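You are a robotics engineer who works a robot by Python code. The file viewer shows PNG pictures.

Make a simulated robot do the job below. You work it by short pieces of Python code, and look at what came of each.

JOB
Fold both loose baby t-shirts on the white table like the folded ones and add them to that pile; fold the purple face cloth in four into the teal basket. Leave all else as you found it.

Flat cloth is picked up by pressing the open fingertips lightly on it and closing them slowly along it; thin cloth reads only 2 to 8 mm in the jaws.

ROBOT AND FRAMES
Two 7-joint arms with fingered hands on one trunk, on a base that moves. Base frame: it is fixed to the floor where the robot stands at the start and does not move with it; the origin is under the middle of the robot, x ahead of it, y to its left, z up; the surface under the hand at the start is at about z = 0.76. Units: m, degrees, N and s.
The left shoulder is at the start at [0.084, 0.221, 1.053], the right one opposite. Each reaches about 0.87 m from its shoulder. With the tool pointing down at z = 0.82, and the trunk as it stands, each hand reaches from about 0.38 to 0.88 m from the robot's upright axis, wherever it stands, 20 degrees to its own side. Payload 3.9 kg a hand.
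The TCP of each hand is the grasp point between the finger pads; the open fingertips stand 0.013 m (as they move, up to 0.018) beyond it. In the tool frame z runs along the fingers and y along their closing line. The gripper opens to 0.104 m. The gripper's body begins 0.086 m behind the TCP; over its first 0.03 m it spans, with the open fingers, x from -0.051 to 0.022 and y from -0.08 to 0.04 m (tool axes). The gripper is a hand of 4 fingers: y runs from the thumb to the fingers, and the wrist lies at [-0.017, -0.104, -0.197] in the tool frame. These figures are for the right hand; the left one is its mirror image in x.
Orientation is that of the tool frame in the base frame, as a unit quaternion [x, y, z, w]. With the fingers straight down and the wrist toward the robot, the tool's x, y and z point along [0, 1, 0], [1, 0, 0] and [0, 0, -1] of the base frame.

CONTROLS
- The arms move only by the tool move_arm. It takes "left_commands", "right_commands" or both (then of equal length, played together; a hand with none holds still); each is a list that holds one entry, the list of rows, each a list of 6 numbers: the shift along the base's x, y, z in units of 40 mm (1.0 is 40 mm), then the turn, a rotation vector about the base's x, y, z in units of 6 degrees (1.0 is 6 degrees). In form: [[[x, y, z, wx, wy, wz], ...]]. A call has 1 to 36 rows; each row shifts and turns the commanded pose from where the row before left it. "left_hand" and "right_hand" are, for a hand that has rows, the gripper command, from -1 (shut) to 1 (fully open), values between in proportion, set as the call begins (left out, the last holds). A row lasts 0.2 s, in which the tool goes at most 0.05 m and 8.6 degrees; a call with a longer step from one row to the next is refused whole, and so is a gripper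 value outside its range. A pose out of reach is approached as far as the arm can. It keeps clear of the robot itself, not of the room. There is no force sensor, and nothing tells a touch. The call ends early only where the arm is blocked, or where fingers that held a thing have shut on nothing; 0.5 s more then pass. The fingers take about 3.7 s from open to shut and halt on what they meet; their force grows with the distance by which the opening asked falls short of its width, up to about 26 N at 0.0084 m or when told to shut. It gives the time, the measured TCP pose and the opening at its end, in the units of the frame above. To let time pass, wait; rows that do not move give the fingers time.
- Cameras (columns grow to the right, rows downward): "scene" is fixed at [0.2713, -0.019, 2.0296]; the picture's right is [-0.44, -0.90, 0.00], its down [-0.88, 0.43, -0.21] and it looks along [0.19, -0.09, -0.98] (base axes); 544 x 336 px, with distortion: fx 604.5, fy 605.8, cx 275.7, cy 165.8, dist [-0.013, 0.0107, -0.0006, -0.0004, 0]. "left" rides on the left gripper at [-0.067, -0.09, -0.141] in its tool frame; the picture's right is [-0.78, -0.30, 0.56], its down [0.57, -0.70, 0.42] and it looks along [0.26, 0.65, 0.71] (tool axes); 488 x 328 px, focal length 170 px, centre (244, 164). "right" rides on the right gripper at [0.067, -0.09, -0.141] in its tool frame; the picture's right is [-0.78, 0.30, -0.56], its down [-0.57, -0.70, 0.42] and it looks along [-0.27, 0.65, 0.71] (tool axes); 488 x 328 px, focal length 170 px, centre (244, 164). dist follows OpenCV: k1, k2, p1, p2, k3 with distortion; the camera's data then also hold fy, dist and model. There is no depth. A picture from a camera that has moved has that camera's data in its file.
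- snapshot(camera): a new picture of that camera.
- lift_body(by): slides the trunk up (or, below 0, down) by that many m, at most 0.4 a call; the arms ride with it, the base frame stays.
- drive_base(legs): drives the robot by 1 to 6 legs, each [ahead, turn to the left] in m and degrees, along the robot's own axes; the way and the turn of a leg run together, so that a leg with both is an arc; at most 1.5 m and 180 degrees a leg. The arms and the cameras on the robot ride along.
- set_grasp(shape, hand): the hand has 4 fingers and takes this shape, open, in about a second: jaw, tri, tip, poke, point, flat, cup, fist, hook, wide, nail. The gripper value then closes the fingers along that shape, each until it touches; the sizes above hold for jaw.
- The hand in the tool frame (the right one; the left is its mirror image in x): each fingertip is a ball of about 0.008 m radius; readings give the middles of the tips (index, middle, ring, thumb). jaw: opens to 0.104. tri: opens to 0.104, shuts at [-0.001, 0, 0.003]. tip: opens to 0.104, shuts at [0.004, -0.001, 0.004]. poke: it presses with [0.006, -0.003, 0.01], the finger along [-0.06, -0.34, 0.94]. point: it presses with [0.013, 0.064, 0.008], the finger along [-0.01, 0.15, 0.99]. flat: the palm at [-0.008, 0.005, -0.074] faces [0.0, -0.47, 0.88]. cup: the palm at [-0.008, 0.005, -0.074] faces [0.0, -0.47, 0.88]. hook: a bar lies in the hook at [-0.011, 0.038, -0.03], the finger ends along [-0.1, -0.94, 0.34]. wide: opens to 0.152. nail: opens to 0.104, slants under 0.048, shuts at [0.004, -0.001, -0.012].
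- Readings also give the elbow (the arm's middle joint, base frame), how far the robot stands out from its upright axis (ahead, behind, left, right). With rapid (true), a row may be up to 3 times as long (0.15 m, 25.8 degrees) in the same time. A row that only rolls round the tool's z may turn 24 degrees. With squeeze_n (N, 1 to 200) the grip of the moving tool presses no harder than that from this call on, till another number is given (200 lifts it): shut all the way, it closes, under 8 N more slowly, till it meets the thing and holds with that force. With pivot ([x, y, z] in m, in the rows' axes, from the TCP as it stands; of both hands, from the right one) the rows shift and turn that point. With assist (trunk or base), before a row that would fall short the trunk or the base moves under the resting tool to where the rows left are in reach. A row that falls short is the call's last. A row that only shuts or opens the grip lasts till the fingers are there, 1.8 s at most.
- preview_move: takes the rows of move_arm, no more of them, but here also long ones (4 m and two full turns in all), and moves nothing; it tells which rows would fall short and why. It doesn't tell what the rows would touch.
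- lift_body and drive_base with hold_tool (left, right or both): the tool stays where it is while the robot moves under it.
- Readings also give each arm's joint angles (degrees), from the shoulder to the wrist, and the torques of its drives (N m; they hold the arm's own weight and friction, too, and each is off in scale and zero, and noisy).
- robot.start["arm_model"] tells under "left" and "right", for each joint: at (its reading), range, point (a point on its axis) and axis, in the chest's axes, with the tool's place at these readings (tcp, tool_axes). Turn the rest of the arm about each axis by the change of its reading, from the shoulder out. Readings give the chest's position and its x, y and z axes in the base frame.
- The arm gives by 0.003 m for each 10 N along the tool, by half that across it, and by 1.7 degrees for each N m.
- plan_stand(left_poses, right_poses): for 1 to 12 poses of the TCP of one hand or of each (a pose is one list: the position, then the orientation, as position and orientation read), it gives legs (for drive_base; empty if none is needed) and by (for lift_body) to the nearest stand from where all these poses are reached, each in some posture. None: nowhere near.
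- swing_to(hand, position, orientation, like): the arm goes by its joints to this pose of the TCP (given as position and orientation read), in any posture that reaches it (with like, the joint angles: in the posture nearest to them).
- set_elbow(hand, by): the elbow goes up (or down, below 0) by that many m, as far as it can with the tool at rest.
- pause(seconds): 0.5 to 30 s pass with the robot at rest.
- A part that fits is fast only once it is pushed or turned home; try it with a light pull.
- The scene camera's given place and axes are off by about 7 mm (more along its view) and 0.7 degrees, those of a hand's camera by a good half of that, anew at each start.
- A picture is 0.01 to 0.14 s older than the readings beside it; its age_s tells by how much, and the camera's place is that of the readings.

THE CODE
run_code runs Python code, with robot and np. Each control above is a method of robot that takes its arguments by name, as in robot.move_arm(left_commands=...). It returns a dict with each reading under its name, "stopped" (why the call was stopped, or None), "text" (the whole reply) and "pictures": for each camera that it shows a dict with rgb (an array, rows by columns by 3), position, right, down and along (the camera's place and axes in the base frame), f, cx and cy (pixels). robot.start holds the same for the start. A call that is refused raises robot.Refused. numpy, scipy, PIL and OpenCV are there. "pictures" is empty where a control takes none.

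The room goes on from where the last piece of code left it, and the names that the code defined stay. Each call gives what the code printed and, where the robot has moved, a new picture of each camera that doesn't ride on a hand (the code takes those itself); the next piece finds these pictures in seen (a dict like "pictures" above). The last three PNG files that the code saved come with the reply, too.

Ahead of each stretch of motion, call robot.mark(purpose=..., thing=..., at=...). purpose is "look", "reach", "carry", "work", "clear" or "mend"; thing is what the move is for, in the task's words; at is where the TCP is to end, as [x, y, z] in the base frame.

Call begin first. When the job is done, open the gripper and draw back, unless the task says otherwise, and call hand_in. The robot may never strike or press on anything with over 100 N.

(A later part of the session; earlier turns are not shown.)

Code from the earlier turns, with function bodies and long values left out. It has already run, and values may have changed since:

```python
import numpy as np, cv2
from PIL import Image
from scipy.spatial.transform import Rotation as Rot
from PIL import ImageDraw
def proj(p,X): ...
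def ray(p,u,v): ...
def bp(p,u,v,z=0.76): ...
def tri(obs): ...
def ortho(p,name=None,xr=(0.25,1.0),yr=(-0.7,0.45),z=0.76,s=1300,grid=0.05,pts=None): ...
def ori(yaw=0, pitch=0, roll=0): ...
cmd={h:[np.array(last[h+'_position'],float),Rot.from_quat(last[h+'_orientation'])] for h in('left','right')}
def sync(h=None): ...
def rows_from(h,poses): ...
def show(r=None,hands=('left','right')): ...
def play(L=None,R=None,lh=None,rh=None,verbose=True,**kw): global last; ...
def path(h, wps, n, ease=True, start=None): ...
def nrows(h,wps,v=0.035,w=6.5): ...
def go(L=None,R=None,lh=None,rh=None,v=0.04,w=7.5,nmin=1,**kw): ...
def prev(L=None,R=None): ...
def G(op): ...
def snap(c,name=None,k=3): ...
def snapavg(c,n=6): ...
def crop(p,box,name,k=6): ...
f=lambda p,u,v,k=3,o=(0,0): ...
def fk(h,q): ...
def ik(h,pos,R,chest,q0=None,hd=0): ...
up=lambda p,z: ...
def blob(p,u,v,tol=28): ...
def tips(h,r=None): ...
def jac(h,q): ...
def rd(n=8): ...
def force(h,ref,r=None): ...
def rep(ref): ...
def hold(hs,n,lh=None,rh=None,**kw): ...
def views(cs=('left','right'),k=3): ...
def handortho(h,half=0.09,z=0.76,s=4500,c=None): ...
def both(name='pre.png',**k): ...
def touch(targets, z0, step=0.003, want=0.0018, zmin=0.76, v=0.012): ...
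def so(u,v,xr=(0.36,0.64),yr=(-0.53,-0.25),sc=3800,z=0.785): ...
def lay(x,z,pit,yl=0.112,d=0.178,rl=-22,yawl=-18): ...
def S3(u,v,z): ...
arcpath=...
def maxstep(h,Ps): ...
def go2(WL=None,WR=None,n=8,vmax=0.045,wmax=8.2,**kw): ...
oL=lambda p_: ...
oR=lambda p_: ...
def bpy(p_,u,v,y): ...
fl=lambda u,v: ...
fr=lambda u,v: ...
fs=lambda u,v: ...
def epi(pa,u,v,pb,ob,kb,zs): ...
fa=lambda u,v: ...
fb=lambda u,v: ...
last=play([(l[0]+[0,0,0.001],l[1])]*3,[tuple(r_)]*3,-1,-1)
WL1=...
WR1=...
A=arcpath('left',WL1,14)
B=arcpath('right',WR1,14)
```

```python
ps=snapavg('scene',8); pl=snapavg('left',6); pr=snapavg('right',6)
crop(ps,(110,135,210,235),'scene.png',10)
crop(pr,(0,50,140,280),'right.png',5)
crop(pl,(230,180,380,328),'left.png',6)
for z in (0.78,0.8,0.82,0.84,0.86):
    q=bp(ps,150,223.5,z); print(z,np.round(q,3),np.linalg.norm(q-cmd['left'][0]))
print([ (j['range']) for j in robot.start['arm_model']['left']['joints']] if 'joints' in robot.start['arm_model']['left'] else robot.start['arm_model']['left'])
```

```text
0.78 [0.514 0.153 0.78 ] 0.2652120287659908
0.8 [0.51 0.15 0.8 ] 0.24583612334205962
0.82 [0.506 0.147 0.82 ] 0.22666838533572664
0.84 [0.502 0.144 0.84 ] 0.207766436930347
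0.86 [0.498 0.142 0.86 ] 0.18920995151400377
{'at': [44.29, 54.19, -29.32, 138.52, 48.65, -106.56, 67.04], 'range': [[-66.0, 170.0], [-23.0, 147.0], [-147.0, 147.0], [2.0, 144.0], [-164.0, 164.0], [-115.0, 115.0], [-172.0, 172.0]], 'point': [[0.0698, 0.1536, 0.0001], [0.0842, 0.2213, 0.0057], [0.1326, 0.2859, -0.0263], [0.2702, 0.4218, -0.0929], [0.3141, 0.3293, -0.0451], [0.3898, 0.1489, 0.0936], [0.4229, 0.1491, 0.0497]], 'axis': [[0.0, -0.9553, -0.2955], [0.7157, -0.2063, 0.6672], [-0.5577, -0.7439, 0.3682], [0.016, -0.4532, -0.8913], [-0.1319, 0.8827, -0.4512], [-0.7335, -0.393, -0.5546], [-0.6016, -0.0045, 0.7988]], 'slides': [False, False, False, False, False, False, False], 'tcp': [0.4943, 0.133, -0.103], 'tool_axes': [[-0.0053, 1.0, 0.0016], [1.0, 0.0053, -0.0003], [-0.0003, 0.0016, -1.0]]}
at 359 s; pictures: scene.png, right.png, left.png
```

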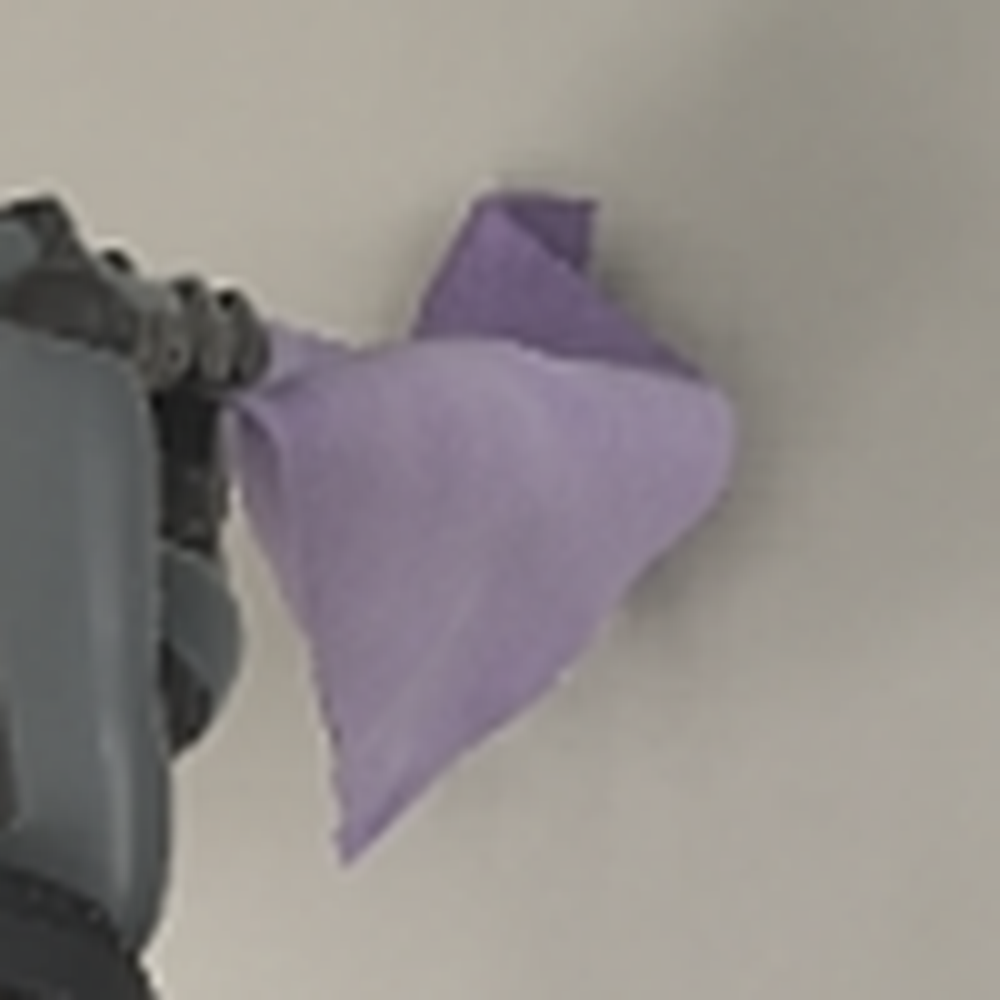

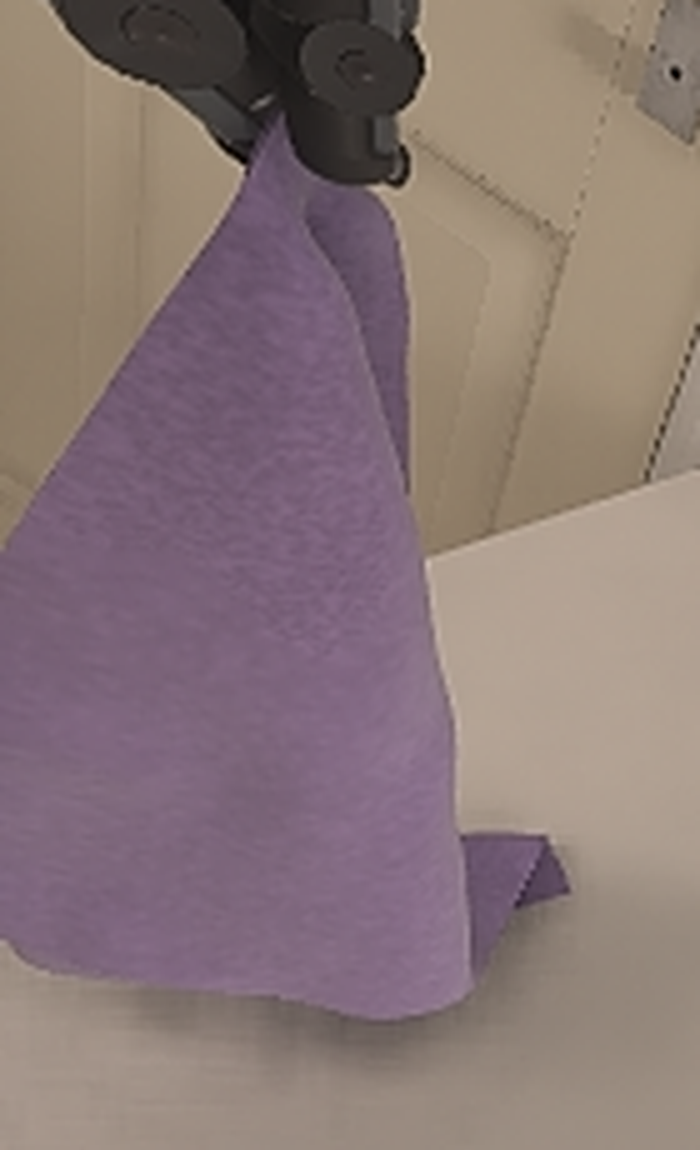

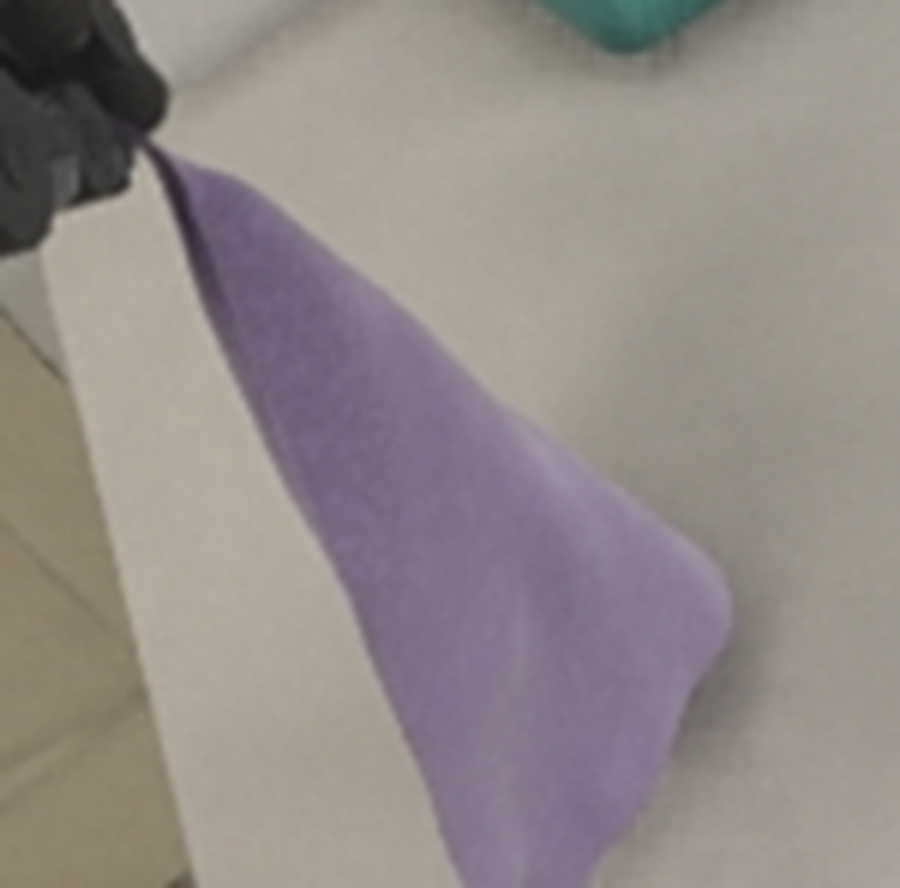

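```python
print([k for k in last.keys()])
print({k:last[k] for k in last if 'chest' in k or 'base' in k or 'trunk' in k or 'body' in k})
X,e=tri([f(ps,733,410,10,(110,135)),f(pr,470,985,5,(0,50)),f(pl,732,600,6,(230,180))]); print('fold',np.round(X,3),e)
X,e=tri([f(ps,597,203,10,(110,135)),f(pr,570,890,5,(0,50))]); print('bottom',np.round(X,3),e)
for z in (0.79,0.8,0.81,0.82,0.83):
    q=bp(ps,144.0,221.2,z); print(z,np.round(q,3),np.linalg.norm(q-cmd['left'][0]))
print(robot.start['arm_model']['right'])
```

```text
['stopped', 'text', 'time_s', 'left_position', 'left_orientation', 'left_opening', 'left_shape', 'left_fingertips', 'left_joint angles', 'left_joint torques', 'left_elbow', 'right_position', 'right_orientation', 'right_opening', 'right_shape', 'right_fingertips', 'right_joint angles', 'right_joint torques', 'right_elbow', "left joints allow a turn about the tool's z of", "right joints allow a turn about the tool's z of", 'trunk travel left (down, up)', 'robot x, y, heading', 'stands out', 'chest position', 'chest axes', 'pictures']
{'trunk travel left (down, up)': [-0.595, 0.345], 'chest position': [0.0427, -0.0079, 1.1422], 'chest axes': [[0.996, -0.0894, -0.0004], [0.0894, 0.996, 0.0002], [0.0004, -0.0002, 1.0]]}
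fold [0.575 0.053 0.758] [array([0.3, 2.9]), array([-1.4,  4. ]), array([-5.6, -6.2])]
bottom [0.638 0.063 0.741] [array([-0.6,  1.3]), array([ 1.9, -0.2])]
0.79 [0.521 0.16  0.79 ] 0.2556997861506998
0.8 [0.519 0.159 0.8  ] 0.2459108536630581
0.81 [0.517 0.158 0.81 ] 0.23616572903172184
0.82 [0.515 0.156 0.82 ] 0.22647006755173135
0.83 [0.513 0.155 0.83 ] 0.21683050461753992
{'at': [31.91, 55.74, -11.94, 138.37, 51.33, -106.34, 53.45], 'range': [[-66.0, 170.0], [-23.0, 147.0], [-147.0, 147.0], [2.0, 144.0], [-164.0, 164.0], [-115.0, 115.0], [-172.0, 172.0]], 'point': [[0.0698, -0.1535, 0.0001], [0.0807, -0.2221, 0.0031], [0.1166, -0.2908, -0.036], [0.227, -0.4428, -0.1169], [0.2866, -0.3679, -0.0567], [0.3932, -0.2248, 0.1035], [0.426, -0.2248, 0.0594]], 'axis': [[0.0, -0.9553, 0.2955], [-0.8488, -0.1562, -0.5052], [0.4135, -0.7915, -0.45], [-0.1468, -0.5457, 0.825], [0.2878, 0.7744, 0.5635], [0.6472, -0.591, 0.4816], [0.5964, -0.0009, -0.8027]], 'slides': [False, False, False, False, False, False, False], 'tcp': [0.4962, -0.2084, -0.0938], 'tool_axes': [[-0.004, 1.0, -0.0041], [1.0, 0.004, -0.0067], [-0.0067, -0.0042, -1.0]]}
at 359 s; pictures: none, as the robot has not moved
```

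```python
from scipy.optimize import least_squares
AM={h:{k:np.array(v,float) for k,v in robot.start['arm_model'][h].items() if k!='slides'} for h in ('left','right')}
def chest(dz=0):
    return np.array(last['chest position'])+[0,0,dz],np.array(last['chest axes']).T
def fk(h,q,dz=0,pts=False):
    m=AM[h]; Rm=np.eye(3); t=np.zeros(3); J=[]
    for i in range(7):
        J.append(Rm@m['point'][i]+t)
        a=m['axis'][i]/np.linalg.norm(m['axis'][i]); Ri=Rot.from_rotvec(a*np.radians(q[i]-m['at'][i])).as_matrix()
        ti=m['point'][i]-Ri@m['point'][i]
        t=Rm@ti+t; Rm=Rm@Ri
    c,C=chest(dz)
    pos=C@(Rm@m['tcp']+t)+c; Ro=Rot.from_matrix(C@Rm@m['tool_axes'].T)
    if pts: return pos,Ro,np.array([C@j+c for j in J])
    return pos,Ro
for h in ('left','right'):
    p_,R_,J=fk(h,last[h+'_joint angles'],pts=True)
    print(h,np.round(p_-last[h+'_position'],4),np.degrees((R_*Rot.from_quat(last[h+'_orientation']).inv()).magnitude()),np.round(J[3],3),last[h+'_elbow'])
def ik(h,pos,Ro,q0,dz=0,wq=1e-4,wc=0):
    m=AM[h]; lo,hi=m['range'][:,0],m['range'][:,1]; mid=(lo+hi)/2; half=(hi-lo)/2
    q0=np.clip(np.array(q0,float),lo+0.01,hi-0.01)
    def res(q):
        p_,R_=fk(h,q,dz)
        return np.r_[(p_-pos),0.3*(R_*Ro.inv()).as_rotvec(),wq*np.radians(q-q0),wc*((q-mid)/half)**4]
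    s=least_squares(res,q0,bounds=(lo,hi),x_scale=30,max_nfev=60)
    return s.x,np.linalg.norm(s.fun[:6]),np.min(np.minimum(s.x-lo,hi-s.x))
def postures(h,pos,Ro,dz=0,n=25,seed=0):
    rng=np.random.default_rng(seed); m=AM[h]; out=[]
    for i in range(n):
        q0=rng.uniform(m['range'][:,0],m['range'][:,1])
        q,e,mg=ik(h,np.array(pos),Ro,q0,dz,wq=0,wc=1e-3)
        if e<0.002 and not any(np.abs(q-o[0]).max()<15 for o in out): out.append((q,mg,fk(h,q,dz,True)[2][3]))
    for q,mg,el in sorted(out,key=lambda o:-o[1]): print('  ',np.round(q),'margin',round(mg),'elb',np.round(el,2))
    return out
import time; t0=time.time()
print('left yaw60'); postures('left',[0.60,0.06,1.13],ori(60,10,0),dz=0.09,n=14)
print('left hang'); postures('left',[0.55,0.115,1.04],ori(-14,25,-8),n=14)
print('left low'); postures('left',[0.5,0.115,0.785],ori(-14,36,-8),n=14)
print(time.time()-t0)
```

```text
left [-0.0001 -0.0003  0.0002] 0.12597701715420362 [0.224 0.197 0.866] [0.2241, 0.1979, 0.866]
right [ 0.0002 -0.0003  0.0006] 0.09712081001886849 [ 0.254 -0.445  1.304] [0.2539, -0.444, 1.304]
left yaw60
   [ 131.   44. -117.  113.   97.  -93.  144.] margin 22 elb [0.36 0.23 1.45]
   [ 127.   43. -115.   91.  -87.   95.  -56.] margin 20 elb [0.38 0.23 1.44]
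left hang
   [ -24.  117.   35.  134. -123.   37. -100.] margin 10 elb [0.2  0.46 1.28]
   [  17.   94.   -2.  137. -123.   50. -117.] margin 7 elb [0.21 0.49 1.17]
   [  69.  107.  -57.  140. -125.   42. -105.] margin 4 elb [0.2  0.47 1.25]
   [  13.   -3.   19.  142. -159.   95.  172.] margin 0 elb [0.22 0.19 0.87]
   [  0. 144. -12. 144.  -8. -24. 153.] margin 0 elb [0.18 0.38 1.37]
left low
   [ -38.    1.   -4.  120. -119.   20.  126.] margin 24 elb [-0.03  0.21  0.9 ]
   [ -3.  69. -56. 122. -62. -44. 124.] margin 22 elb [0.16 0.47 1.02]
   [ 22.  77. -83. 123. -59. -56. 134.] margin 21 elb [0.23 0.47 1.06]
   [  50.   76. -114.  123.  -55.  -66.  143.] margin 21 elb [0.29 0.45 1.1 ]
   [-12.  65. -32. 137. 148.  41. -89.] margin 7 elb [0.13 0.47 1.01]
   [ -33.   29.   -7.  127. -163.   16. -166.] margin 1 elb [0.   0.35 0.92]
3.657433032989502
at 359 s; pictures: none, as the robot has not moved
```

```python
def track(h,poses,q0,dzs=None,wq=2e-3,wc=2e-3,verbose=True):
    q=np.array(q0,float); out=[]
    for i,(p_,R_) in enumerate(poses):
        dz=0 if dzs is None else (dzs[i] if hasattr(dzs,'__len__') else dzs)
        qn,e,mg=ik(h,np.array(p_),R_,q,dz,wq=wq,wc=wc)
        out.append((qn,e,mg,np.abs(qn-q).max())); q=qn
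    if verbose:
        print(h,'max err',round(max(o[1] for o in out),4),'min margin',round(min(o[2] for o in out)),'max step',round(max(o[3] for o in out)),'end',np.round(q),'margin',round(out[-1][2]))
    return out
qL=last['left_joint angles']; qR=last['right_joint angles']
for dz in (0.0,0.1,0.2):
  for pitch in (10,-15):
    Wt=[(np.array([0.64,0.08,1.11]),ori(50,pitch,0))]
    A=path('left',Wt,16)
    print('dz',dz,'pitch',pitch,end=' '); track('left',A,qL,np.linspace(0,dz,17)[1:])
    r=robot.preview_move(left_commands=[rows_from('left',[(a[0]-[0,0,dz*(i+1)/16],a[1]) for i,a in enumerate(A)])]); print('    ',r['text'][:300].split('\n')[0])
for dz in (0,0.1,0.2):
  for al in (-10,15):
    print('right dz',dz,'alpha',al); postures('right',[0.59,0.06,0.875],ori(al-90,0,70),dz=dz,n=8)
```

```text
dz 0.0 pitch 10 left max err 0.3034 min margin 0 max step 6 end [  18.  -10.   37.  140. -164.   91.  172.] margin 0
     left hand would fall short: row 2, 3, 4, 5, 6, 7, 8, 9, 10, 11, 12, 13, 14, 15, 16 (row 2: joint 4, 5, 7 at its end (1 is at the shoulder); short by 0.005 m and 3.0 degrees; another posture of the arm reaches the last pose; with assist the robot looks for a place from which the rows are in reach)
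dz 0.0 pitch -15 left max err 0.3228 min margin 0 max step 6 end [  34.    2.   43.  121. -164.  115.  172.] margin 0
     left hand would fall short: row 2, 3, 4, 5, 6, 7, 8, 9, 10, 11, 12, 13, 14, 15, 16 (row 2: joint 4, 5, 7 at its end (1 is at the shoulder); short by 0.005 m and 3.0 degrees; another posture of the arm reaches the last pose; with assist the robot looks for a place from which the rows are in reach)
dz 0.1 pitch 10 left max err 0.28 min margin 0 max step 5 end [  -2.  -23.   28.  137. -164.   68.  172.] margin 0
     left hand would fall short: row 2, 3, 4, 5, 6, 7, 8, 9, 10, 11, 12, 13, 14, 15, 16 (row 2: joint 4, 5, 7 at its end (1 is at the shoulder); short by 0.004 m and 3.0 degrees; another posture of the arm reaches the last pose; with assist the robot looks for a place from which the rows are in reach)
dz 0.1 pitch -15 left max err 0.2972 min margin 0 max step 5 end [  15.  -20.   43.  130. -164.   96.  172.] margin 0
     left hand would fall short: row 2, 3, 4, 5, 6, 7, 8, 9, 10, 11, 12, 13, 14, 15, 16 (row 2: joint 4, 5, 7 at its end (1 is at the shoulder); short by 0.004 m and 3.0 degrees; another posture of the arm reaches the last pose; with assist the robot looks for a place from which the rows are in reach)
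dz 0.2 pitch 10 left max err 0.2577 min margin 0 max step 5 end [ -11.  -23.   21.  126. -164.   51.  172.] margin 0
     left hand would fall short: row 2, 3, 4, 5, 6, 7, 8, 9, 10, 11, 12, 13, 14, 15, 16 (row 2: joint 4, 5, 7 at its end (1 is at the shoulder); short by 0.006 m and 2.0 degrees; another posture of the arm reaches the last pose; with assist the robot looks for a place from which the rows are in reach)
dz 0.2 pitch -15 left max err 0.2709 min margin 0 max step 5 end [   6.  -23.   38.  121. -164.   82.  172.] margin 0
     left hand would fall short: row 2, 3, 4, 5, 6, 7, 8, 9, 10, 11, 12, 13, 14, 15, 16 (row 2: joint 4, 5, 7 at its end (1 is at the shoulder); short by 0.006 m and 2.0 degrees; another posture of the arm reaches the last pose; with assist the robot looks for a place from which the rows are in reach)
right dz 0 alpha -10
   [ 104.  -16. -121.   73.   74. -106. -128.] margin 7 elb [ 0.35 -0.07  1.15]
   [ 33. -21. -49.  72. 115. 111. -22.] margin 2 elb [ 0.25 -0.11  0.93]
right dz 0 alpha 15
   [ 103.   -2. -111.   81. -137.   98.   32.] margin 17 elb [ 0.38 -0.12  1.18]
   [ 17.  -7. -52.  99. 119.  87. -37.] margin 16 elb [ 0.19 -0.18  0.87]
   [ 16.  -9. -59.  78. -65. -84. 162.] margin 10 elb [ 0.19 -0.17  0.87]
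   [  80.    7. -110.   94.   19. -110. -147.] margin 5 elb [ 0.39 -0.2   1.08]
right dz 0.1 alpha -10
   [  57.  -21. -106.   39.   16. -109. -148.] margin 2 elb [ 0.29 -0.09  1.08]
   [ 42. -23. -56.  46. 132. 107.   0.] margin 0 elb [ 0.27 -0.1   1.05]
right dz 0.1 alpha 15
   [ 17.  -6. -55.  83. 118.  82. -22.] margin 17 elb [ 0.2  -0.19  0.97]
   [  67.   -0. -116.   75.   11. -103. -145.] margin 12 elb [ 0.36 -0.18  1.11]
   [  90.  -12. -119.   65. -142.   93.   35.] margin 11 elb [ 0.36 -0.1   1.2 ]
right dz 0.2 alpha -10
right dz 0.2 alpha 15
   [ 28. -10. -65.  55. 125.  81.   1.] margin 13 elb [ 0.23 -0.16  1.1 ]
   [  41.  -11. -106.   40.  -16.  -87. -150.] margin 12 elb [ 0.27 -0.15  1.12]
   [  24.  -15.  -70.   33.  -60.  -76. -160.] margin 8 elb [ 0.21 -0.14  1.09]
at 359 s; pictures: scene
```

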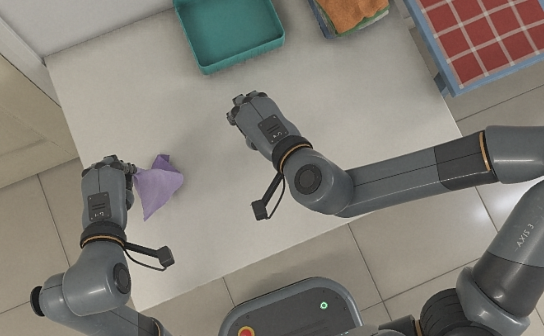

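```python
A3=lambda *a:np.array(a,float)
def seq(h,start,legs):
    out=[];st=start
    for w,n in legs:
        s=path(h,w,n,start=st); out+=s; st=s[-1]
    return out
for dz in (0.1,0.2):
  for pl_,rl_ in ((0,0),(-15,15)):
    stL=(cmd['left'][0]+[0,0,dz],cmd['left'][1]); stR=(cmd['right'][0]+[0,0,dz],cmd['right'][1])
    A=seq('left',stL,[([(A3(0.57,0.09,1.125),ori(-70,10,0)),(A3(0.58,0.06,1.12),ori(-130,pl_,rl_))],16),
        ([(A3(0.54,0.10,1.04),ori(-40,12,-5))],12),([(A3(0.70,0.10,0.80),ori(-14,25,-8))],8),([(A3(0.60,0.10,0.88),ori(-14,30,-8)),(A3(0.49,0.10,0.787),ori(-14,36,-8))],8)])
    print('dz',dz,pl_,rl_); o=track('left',A,qL,dz)
    for i in (15,27,35,43): print('     ',np.round(o[i][0]),round(o[i][1],4),np.round(fk('left',o[i][0],dz,True)[2][3],2))
    r=robot.preview_move(left_commands=[rows_from('left',[(a[0]-[0,0,dz],a[1]) for a in A[1::2]])]); print('    ',r['text'][:300].split('\n')[0])
  B=seq('right',stR,[([(A3(0.66,-0.06,1.0),ori(50,10,20)),(A3(0.68,0.06,0.90),ori(87,0,35))],16),
        ([(A3(0.60,-0.06,0.96),ori(50,8,25)),(A3(0.54,-0.11,1.04),ori(15,15,10))],12),([(A3(0.70,-0.11,0.80),ori(8,25,6))],8),([(A3(0.60,-0.11,0.88),ori(8,30,6)),(A3(0.49,-0.11,0.787),ori(8,36,6))],8)])
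  o=track('right',B,qR,dz)
  for i in (15,27,35,43): print('     ',np.round(o[i][0]),round(o[i][1],4),np.round(fk('right',o[i][0],dz,True)[2][3],2))
  r=robot.preview_move(right_commands=[rows_from('right',[(a[0]-[0,0,dz],a[1]) for a in B[1::2]])]); print('    ',r['text'][:300].split('\n')[0])
```

```text
dz 0.1 0 0
left max err 0.0049 min margin 0 max step 42 end [  5.  59. -70. 103. -74. -48. 137.] margin 35
      [ 74.  55. -61.  73. -56.  96.  91.] 0.0 [0.4  0.35 1.25]
      [ 126.   91. -147.  123.  -66.    6.  172.] 0.0027 [0.26 0.44 1.39]
      [ 40.  53. -80.  79. -40. -26. 132.] 0.0 [0.33 0.38 1.11]
      [  5.  59. -70. 103. -74. -48. 137.] 0.0 [0.19 0.44 1.07]
     every row is in reach
dz 0.1 -15 15
left max err 0.0049 min margin 0 max step 55 end [  5.  59. -70. 103. -74. -48. 137.] margin 35
      [ 66.  62. -48.  92. -74.  85.  96.] 0.0 [0.38 0.38 1.24]
      [ 126.   91. -147.  123.  -66.    6.  172.] 0.0027 [0.26 0.44 1.39]
      [ 40.  53. -80.  79. -40. -26. 132.] 0.0 [0.33 0.38 1.11]
      [  5.  59. -70. 103. -74. -48. 137.] 0.0 [0.19 0.44 1.07]
     every row is in reach
right max err 0.0825 min margin 0 max step 38 end [ 14.  48. -77.  99. -66. -51. 125.] margin 45
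      [  82.    2. -147.   16.   27.   78.  104.] 0.0825 [ 0.39 -0.19  1.17]
      [  91.   79. -111.  138.   12.  -41.  108.] 0.0 [ 0.25 -0.48  1.33]
      [ 45.  36. -82.  72. -29. -31. 116.] 0.0 [ 0.3  -0.38  1.08]
      [ 14.  48. -77.  99. -66. -51. 125.] 0.0 [ 0.15 -0.43  1.04]
     right hand would fall short: row 6, 7, 8, 9 (row 6: joint 3 at its end (1 is at the shoulder); short by 0.008 m and 2.0 degrees; another posture of the arm reaches the last pose; with assist the robot looks for a place from which the rows are in reach)
dz 0.2 0 0
left max err 0.0002 min margin 1 max step 45 end [  1.  44. -63.  79. -94. -43. 152.] margin 20
      [ 61.  50. -55.  72. -67.  93.  87.] 0.0 [0.4  0.34 1.29]
      [  90.   86. -128.  122.  -37.  -11.  132.] 0.0001 [0.3  0.44 1.42]
      [ 29.  35. -63.  51. -86. -14. 160.] 0.0001 [0.3  0.32 1.13]
      [  1.  44. -63.  79. -94. -43. 152.] 0.0 [0.17 0.39 1.12]
     every row is in reach
dz 0.2 -15 15
left max err 0.0001 min margin 0 max step 35 end [-29. -11.  -5.  80. -46.  22.  36.] margin 12
      [ 51.  55. -43.  93. -86.  82.  92.] 0.0 [0.36 0.38 1.27]
      [   0.   50.   -9.  116. -117.   53.  170.] 0.0 [0.18 0.42 1.15]
      [ 12.  -0.   6.  50. -91.  13.  92.] 0.0001 [0.22 0.2  1.07]
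      [-29. -11.  -5.  80. -46.  22.  36.] 0.0 [0.02 0.15 1.08]
     every row is in reach
right max err 0.1096 min margin 0 max step 30 end [ 10.  35. -71.  74. -86. -45. 142.] margin 30
      [  74.    0. -147.   16.   25.   69.   99.] 0.1096 [ 0.37 -0.19  1.23]
      [ 61.  70. -96. 128.  -3. -43. 105.] 0.0 [ 0.26 -0.48  1.32]
      [ 37.  20. -70.  40. -70. -18. 145.] 0.0001 [ 0.28 -0.3   1.13]
      [ 10.  35. -71.  74. -86. -45. 142.] 0.0 [ 0.14 -0.38  1.1 ]
     right hand would fall short: row 6, 7, 8, 9, 10 (row 6: the arm is stretched; short by 0.034 m and 10.0 degrees; another posture of the arm reaches the last pose; with assist the robot looks for a place from which the rows are in reach)
at 359 s; pictures: scene
```

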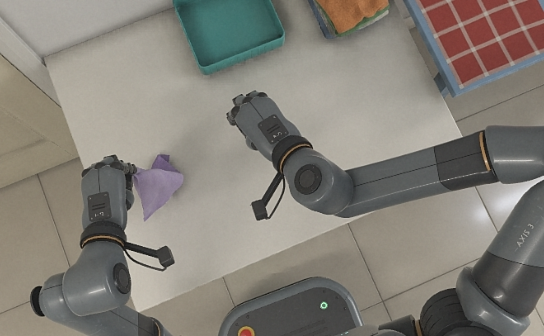

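```python
for dz in (0.08,0.14):
  for yl,pl_,rl_ in ((-150,-10,10),(-165,-15,10)):
    stL=(cmd['left'][0]+[0,0,dz],cmd['left'][1]); stR=(cmd['right'][0]+[0,0,dz],cmd['right'][1])
    A=seq('left',stL,[([(A3(0.55,0.05,1.12),ori(-80,10,0)),(A3(0.53,-0.02,1.115),ori(yl,pl_,rl_))],20),
        ([(A3(0.56,0.10,1.02),ori(-60,8,-5))],14),([(A3(0.70,0.10,0.80),ori(-14,25,-8))],8),([(A3(0.60,0.10,0.88),ori(-14,30,-8)),(A3(0.49,0.10,0.787),ori(-14,36,-8))],8)])
    print('dz',dz,yl,pl_,rl_); o=track('left',A,qL,dz)
    for i in (19,33,41,49): print('     ',np.round(o[i][0]),round(o[i][1],4),np.round(fk('left',o[i][0],dz,True)[2][3],2))
    r=robot.preview_move(left_commands=[rows_from('left',[(a[0]-[0,0,dz],a[1]) for a in A[1::2]])]); print('    ',r['text'][:300].split('\n')[0])
  for yr in (65,50):
    B=seq('right',stR,[([(A3(0.60,-0.14,1.0),ori(35,10,20)),(A3(0.63,-0.06,0.90),ori(yr,0,35))],16),
        ([(A3(0.58,-0.09,0.96),ori(35,8,25)),(A3(0.56,-0.11,1.02),ori(15,15,10))],12),([(A3(0.70,-0.11,0.80),ori(8,25,6))],8),([(A3(0.60,-0.11,0.88),ori(8,30,6)),(A3(0.49,-0.11,0.787),ori(8,36,6))],8)])
    o=track('right',B,qR,dz)
    for i in (15,27): print('     ',np.round(o[i][0]),round(o[i][1],4),np.round(fk('right',o[i][0],dz,True)[2][3],2))
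    r=robot.preview_move(right_commands=[rows_from('right',[(a[0]-[0,0,dz],a[1]) for a in B[1::2]])]); print('    ',r['text'][:300].split('\n')[0])
```

```text
dz 0.08 -150 -10 10
left max err 0.0001 min margin 0 max step 12 end [  6.  62. -70. 108. -71. -49. 134.] margin 36
      [ 82.  53. -66.  87. -59.  88.  85.] 0.0 [0.41 0.33 1.26]
      [ 72.  91. -86. 111. -50.  32. 138.] 0.0 [0.28 0.46 1.28]
      [ 40.  55. -80.  84. -36. -27. 127.] 0.0 [0.33 0.39 1.1 ]
      [  6.  62. -70. 108. -71. -49. 134.] 0.0 [0.19 0.44 1.06]
     every row is in reach
dz 0.08 -165 -15 10
left max err 0.0001 min margin 0 max step 11 end [  5.  62. -70. 108. -71. -49. 134.] margin 36
      [ 89.  53. -74.  87. -57.  89.  71.] 0.0 [0.41 0.32 1.29]
      [ 76.  91. -91. 112. -48.  31. 136.] 0.0 [0.28 0.46 1.29]
      [ 40.  55. -80.  84. -35. -27. 127.] 0.0 [0.33 0.39 1.1 ]
      [  5.  62. -70. 108. -71. -49. 134.] 0.0 [0.19 0.44 1.06]
     every row is in reach
right max err 0.0001 min margin 1 max step 12 end [ 16.  50. -78. 104. -63. -53. 123.] margin 40
      [  76.   27. -109.   37.  -10.   69.  117.] 0.0 [ 0.39 -0.3   1.17]
      [  93.   77. -112.  134.   14.  -38.  108.] 0.0 [ 0.26 -0.47  1.31]
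     every row is in reach
right max err 0.0001 min margin 1 max step 12 end [ 16.  50. -78. 104. -63. -52. 122.] margin 40
      [  81.   38. -115.   60.   -0.   47.  121.] 0.0 [ 0.38 -0.35  1.21]
      [  90.   77. -109.  135.   15.  -39.  106.] 0.0 [ 0.26 -0.47  1.3 ]
     every row is in reach
dz 0.14 -150 -10 10
left max err 0.0001 min margin 0 max step 11 end [ -2.  51. -60.  94. -85. -41. 141.] margin 31
      [ 73.  51. -63.  88. -66.  86.  84.] 0.0 [0.41 0.33 1.28]
      [ 60.  86. -81. 108. -54.  28. 135.] 0.0 [0.29 0.46 1.31]
      [ 27.  43. -63.  69. -51. -18. 126.] 0.0 [0.29 0.36 1.09]
      [ -2.  51. -60.  94. -85. -41. 141.] 0.0 [0.16 0.41 1.08]
     every row is in reach
dz 0.14 -165 -15 10
left max err 0.0001 min margin 1 max step 12 end [ -3.  51. -60.  94. -86. -41. 141.] margin 31
      [ 80.  51. -71.  88. -64.  87.  71.] 0.0 [0.42 0.32 1.31]
      [ 64.  86. -86. 109. -51.  26. 133.] 0.0 [0.29 0.46 1.32]
      [ 27.  42. -62.  69. -51. -18. 125.] 0.0 [0.29 0.36 1.09]
      [ -3.  51. -60.  94. -86. -41. 141.] 0.0 [0.15 0.41 1.08]
     every row is in reach
right max err 0.0008 min margin 2 max step 21 end [ 10.  43. -73.  90. -75. -47. 130.] margin 42
      [  70.   13. -128.   16.   10.   75.  109.] 0.0008 [ 0.38 -0.25  1.17]
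      [  76.   72. -104.  129.    4.  -40.  108.] 0.0 [ 0.27 -0.48  1.31]
     every row is in reach
right max err 0.0 min margin 1 max step 12 end [ 10.  42. -72.  90. -75. -46. 130.] margin 42
      [  73.   32. -112.   50.   -2.   49.  117.] 0.0 [ 0.38 -0.33  1.22]
      [  74.   72. -102.  129.    5.  -41.  106.] 0.0 [ 0.27 -0.48  1.31]
     every row is in reach
at 359 s; pictures: scene
```

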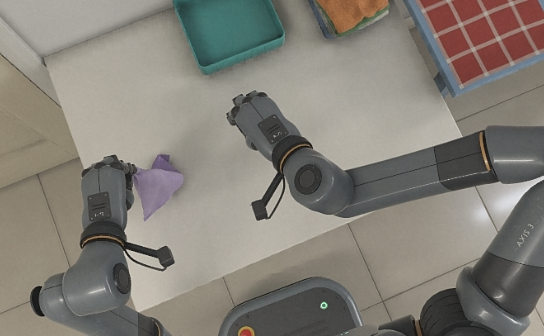

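```python
robot.mark(purpose="mend",thing="purple face cloth",at=[0.53,-0.02,1.115])
last=robot.lift_body(by=0.08); sync(); print(cmd['left'][0],cmd['right'][0])
A=path('left',[(A3(0.55,0.07,1.12),ori(-80,10,0)),(A3(0.53,-0.02,1.115),ori(-165,-15,10))],26)
B=path('right',[(A3(0.60,-0.16,1.03),ori(28,12,20)),(A3(0.64,-0.13,0.92),ori(45,0,35))],26)
print(maxstep('left',A),maxstep('right',B))
r=prev(A,B)
if 'every row is in reach' in r['text']:
    play(A,B,None,G(0.04))
    ps=snapavg('scene',6); pl=snapavg('left',4); pr=snapavg('right',4)
    crop(ps,(0,0,544,336),'scene.png',2); crop(pl,(0,0,488,328),'left.png',2); crop(pr,(0,0,488,328),'right.png',3)
```

```text
[0.5496 0.1156 1.1195] [ 0.5508 -0.0905  1.1174]
(np.float64(0.007421037478677114), np.float64(7.212741949497732)) (np.float64(0.010740402400402905), np.float64(2.7879975735427425))
every row is in reach
left fingertips at the last pose, as now bent (base frame): [[0.528, -0.015, 1.109], [0.532, -0.033, 1.11], [0.538, -0.048, 1.12], [0.535, -0.023, 1.114]]
right fingertips at the last pose, as now bent (base frame): [[0.637, -0.121, 0.922], [0.648, -0.131, 0.912], [0.66, -0.145, 0.904], [0.636, -0.134, 0.919]]
t 366.8 stopped None
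  left [ 0.5306 -0.0203  1.1154] err mm [ 0.6 -0.3  0.4] deg [-0.4  0.1 -0.2] open 0.0 q [74.1, 44.2, -50.8, 85.0, -72.6, 102.0, 76.6] tq [16.28, 4.71, 7.8, -0.66, 1.21, -0.11, -0.13] elb [0.4239, 0.2999, 1.2169]
  right [ 0.6391 -0.1301  0.9214] err mm [-0.9 -0.1  1.4] deg [-0.   0.1 -0.2] open 0.0398 q [89.0, 45.6, -128.2, 67.3, 15.2, 47.5, 112.9] tq [20.89, 6.06, 9.06, -4.35, 1.26, 0.52, -0.01] elb [0.3671, -0.373, 1.2542]
at 367 s; pictures: scene, scene.png, left.png, right.png
```

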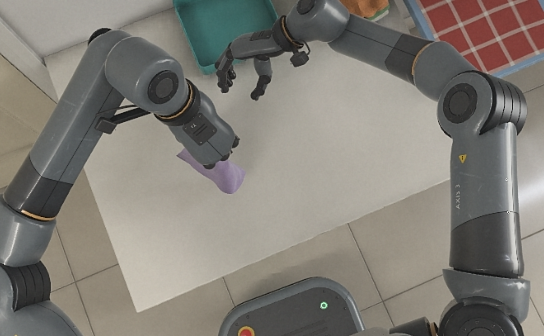

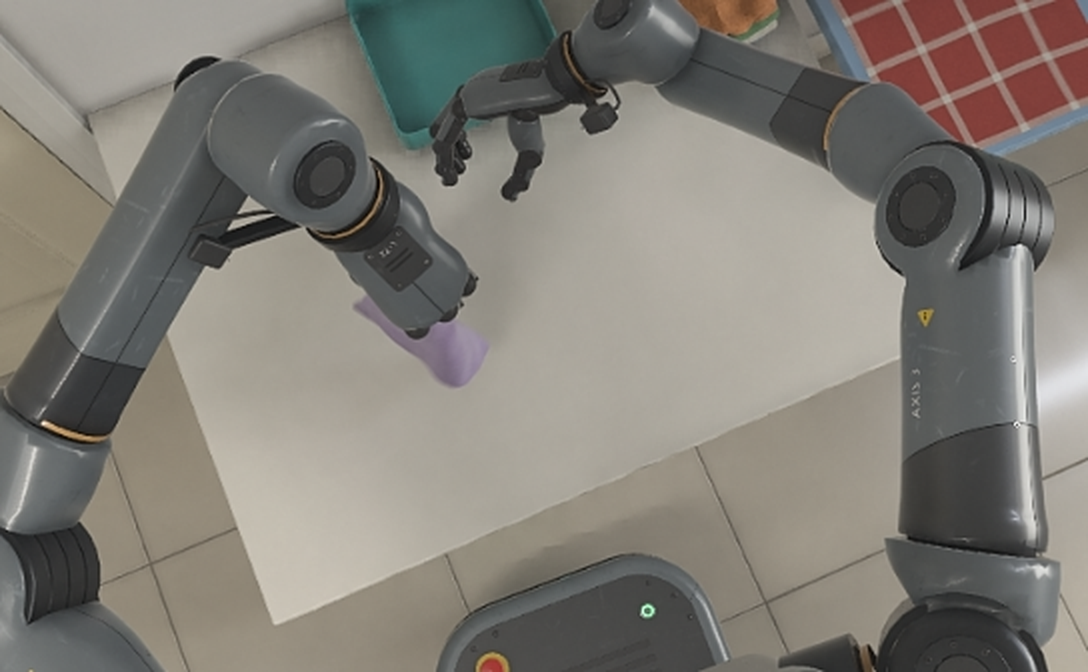

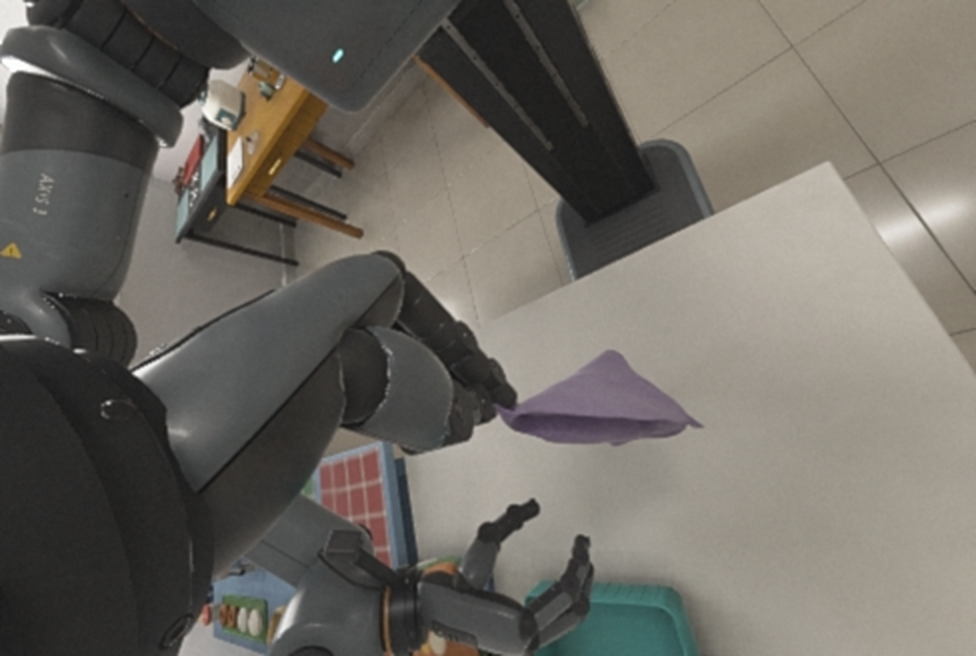

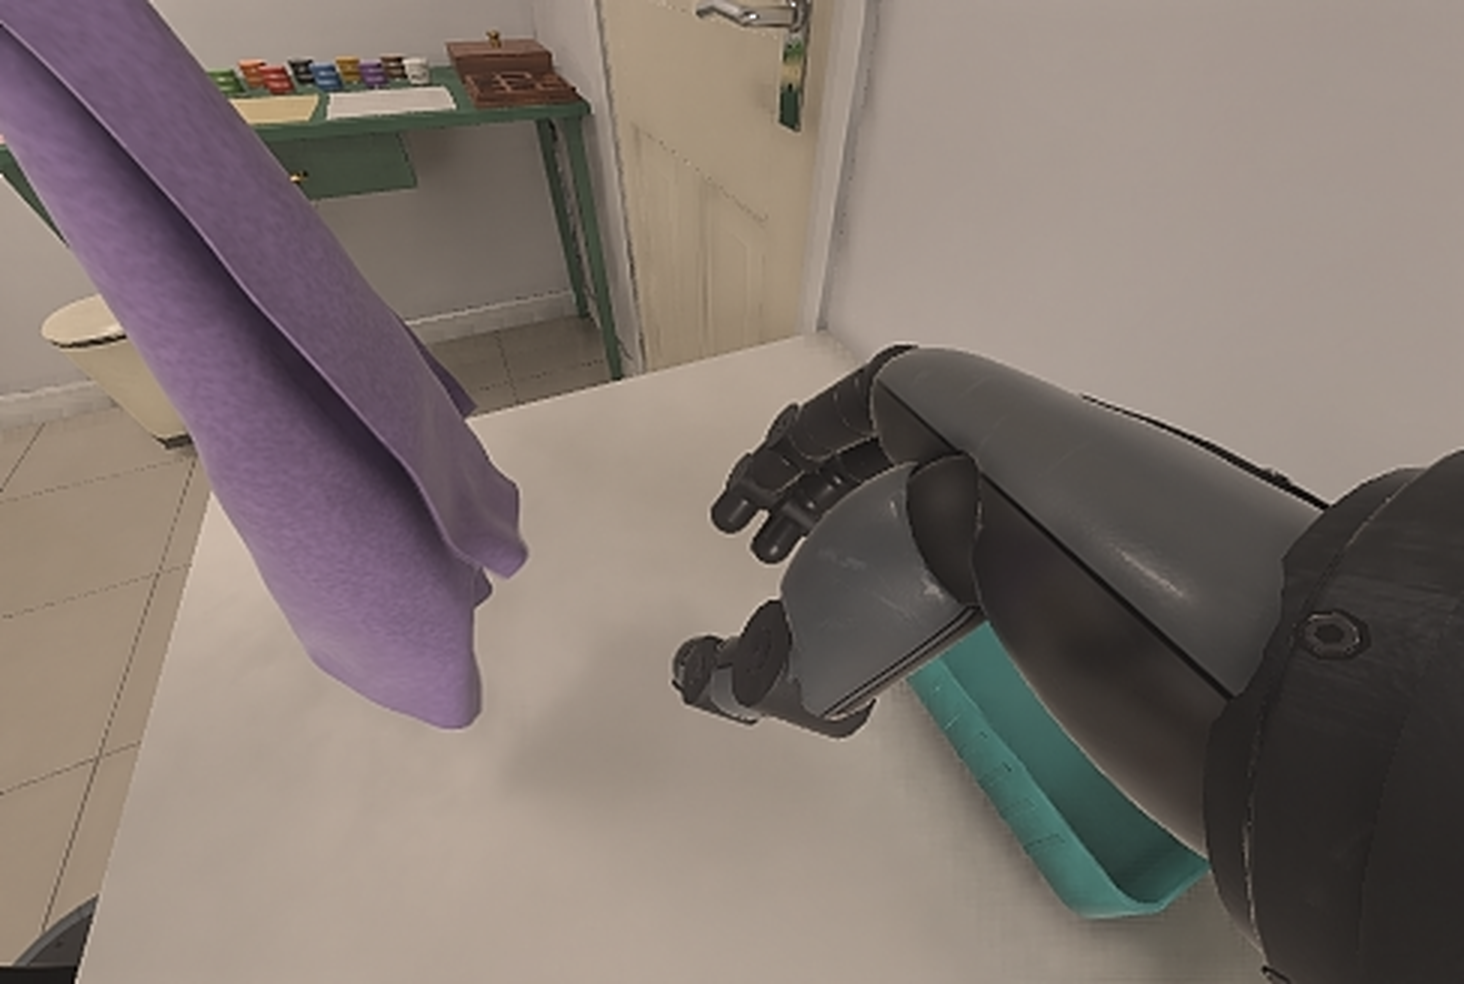

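```python
ps=snapavg('scene',8); pl=snapavg('left',10); pr=snapavg('right',8)
crop(ps,(165,135,260,205),'scene.png',12)
crop(pl,(240,160,365,240),'left.png',11)
crop(pr,(80,100,200,255),'right.png',8)
```

```text
at 369 s; pictures: scene.png, left.png, right.png
```

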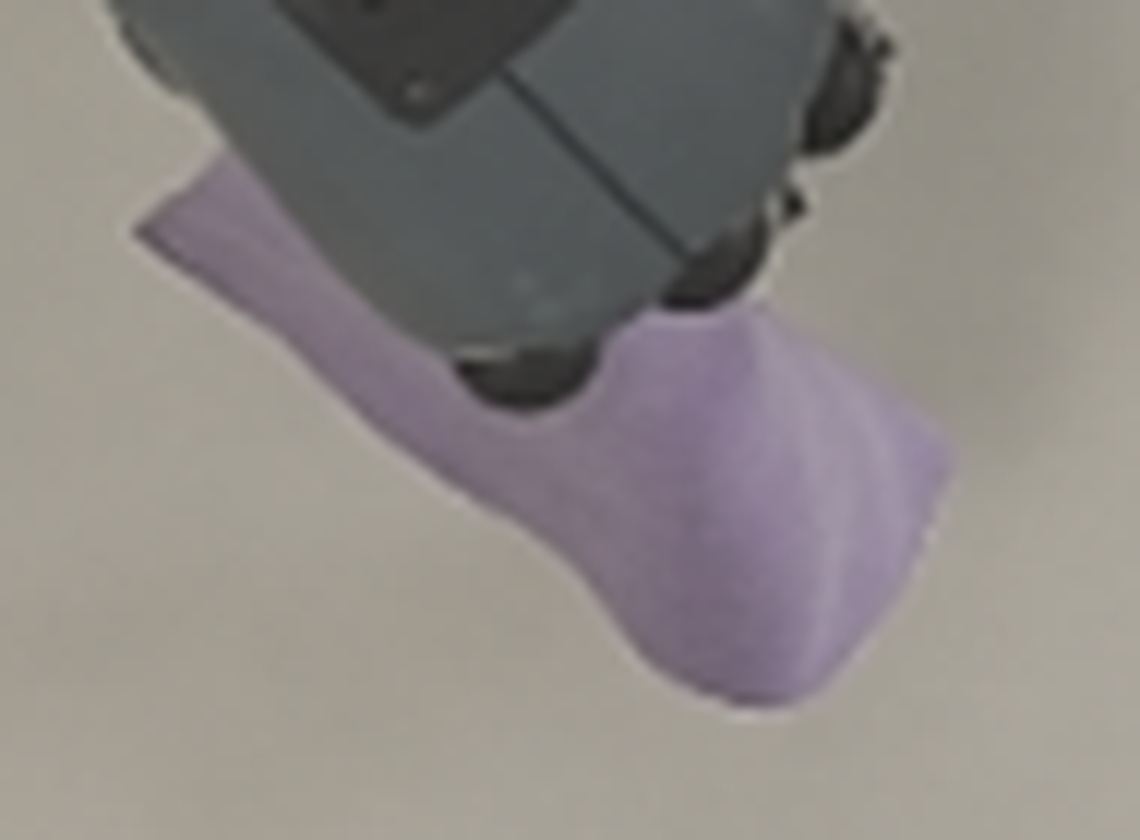

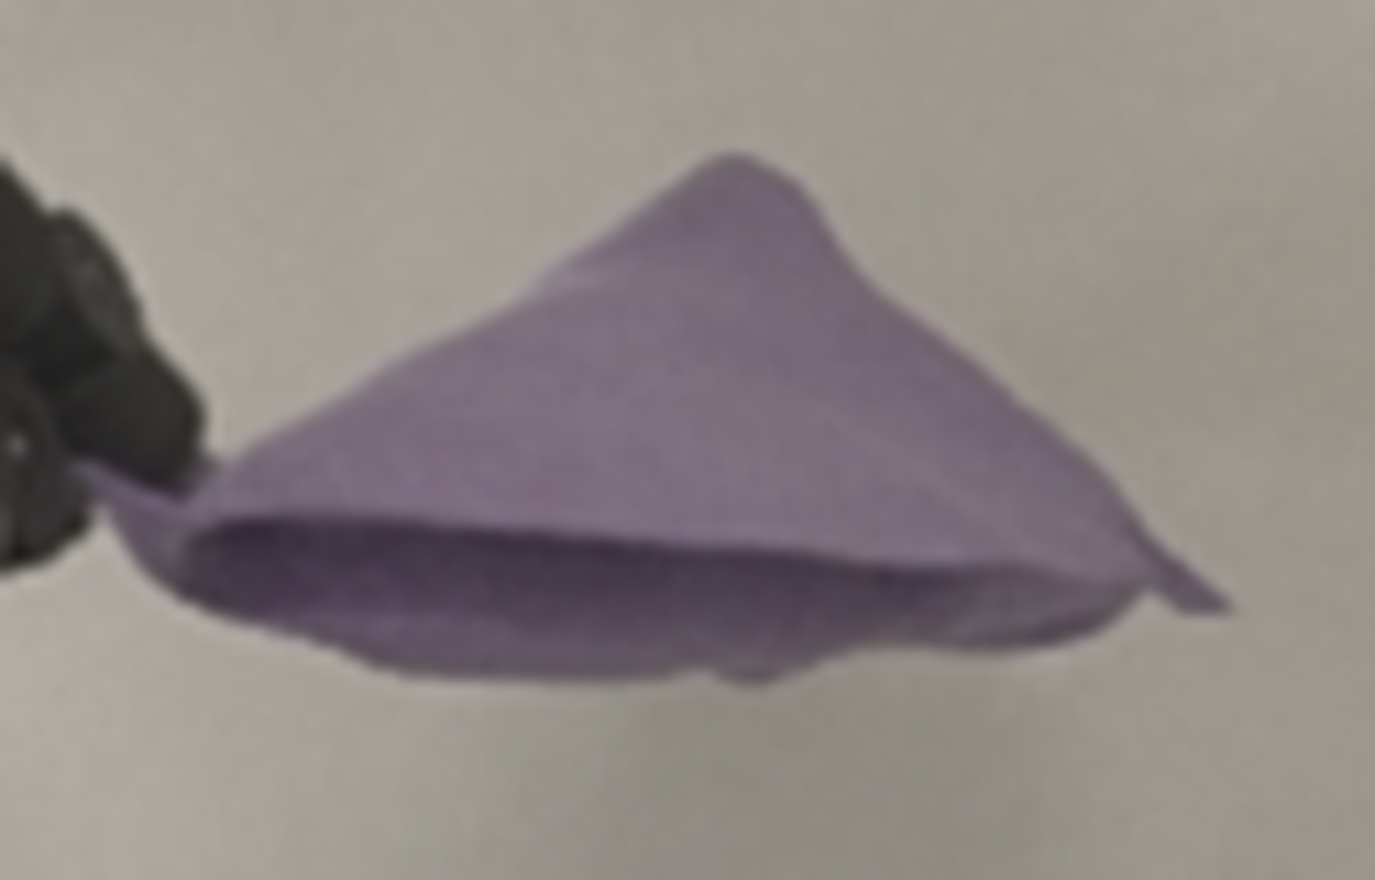

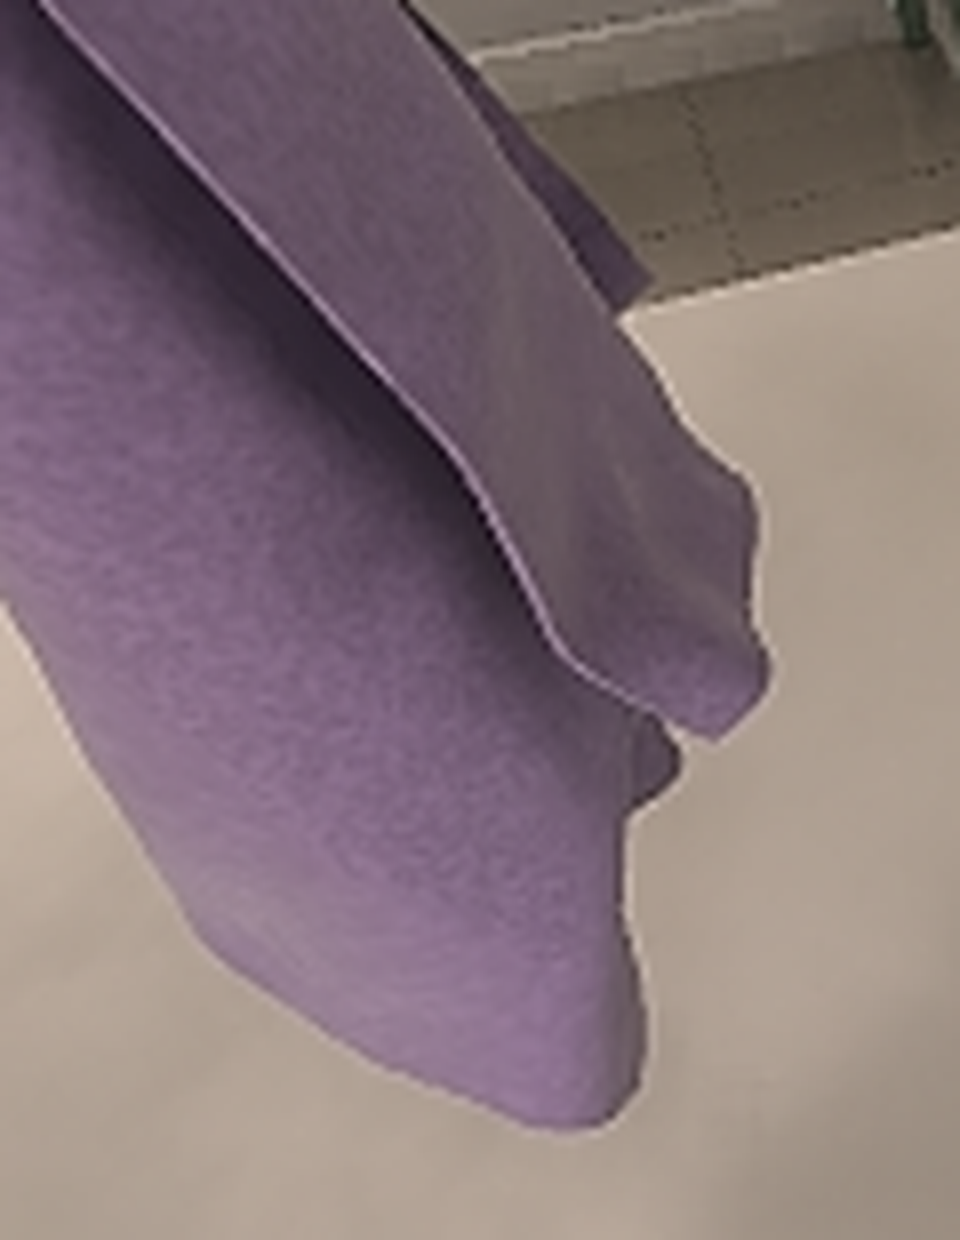

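```python
fr=lambda u,v:f(pr,u,v,8,(80,100)); fl=lambda u,v:f(pl,u,v,11,(240,160)); fs=lambda u,v:f(ps,u,v,12,(165,135))
PL=np.array(last['left_position'])
for nm,obs in (('C3',[fs(133,232),fl(1230,608),fr(655,275)]),('C1',[fl(750,682),fr(718,742)]),('C1b',[fl(750,682),fr(772,665)]),('fold',[fl(735,155),fr(205,945),fs(770,708)]),('low',[fs(955,460),fr(580,1130)])):
    X,e=tri(obs); print(nm,np.round(X,3),'dist',round(np.linalg.norm(X-PL),3),e)
im=Image.fromarray(pl['rgb']).crop((240,160,365,240)).resize((125*11,80*11),Image.LANCZOS); d=ImageDraw.Draw(im)
for col,(u,v) in zip(('red','yellow','cyan','lime','orange','white'),((718,742),(772,665),(750,485),(560,650),(450,450),(682,765))):
    _,uu,vv=fr(u,v); dr=ray(pr,uu,vv)
    for t in np.arange(0.12,0.40,0.02):
        X=pr['position']+t*dr; q=(proj(pl,X)-[240,160]+0.5)*11
        d.ellipse([q[0]-3,q[1]-3,q[0]+3,q[1]+3],fill=col); d.text((q[0]+3,q[1]),'%d/%d'%(round(t*100),round(100*np.linalg.norm(X-PL))),fill=col)
im.save('left.png'); print(pr['position'],pl['position'])
```

```text
C3 [0.585 0.04  0.909] dist 0.221 [array([0. , 2.1]), array([-1.7, -0.1]), array([ 2.5, -1.3])]
C1 [ 0.574 -0.047  0.875] dist 0.246 [array([-2.4, -4.5]), array([ 6.8, -3.7])]
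C1b [ 0.58  -0.043  0.882] dist 0.239 [array([-0.7, -1.5]), array([ 2.2, -1.1])]
fold [ 0.48  -0.023  0.847] dist 0.273 [array([-1.6, -0.1]), array([ 6.2, -5.6]), array([2.4, 2.5])]
low [ 0.517 -0.069  0.808] dist 0.311 [array([1.3, 0.5]), array([ 1.2, -1.9])]
[ 0.593  -0.2108  1.0758] [0.5563 0.0842 1.2594]
at 369 s; pictures: left.png
```

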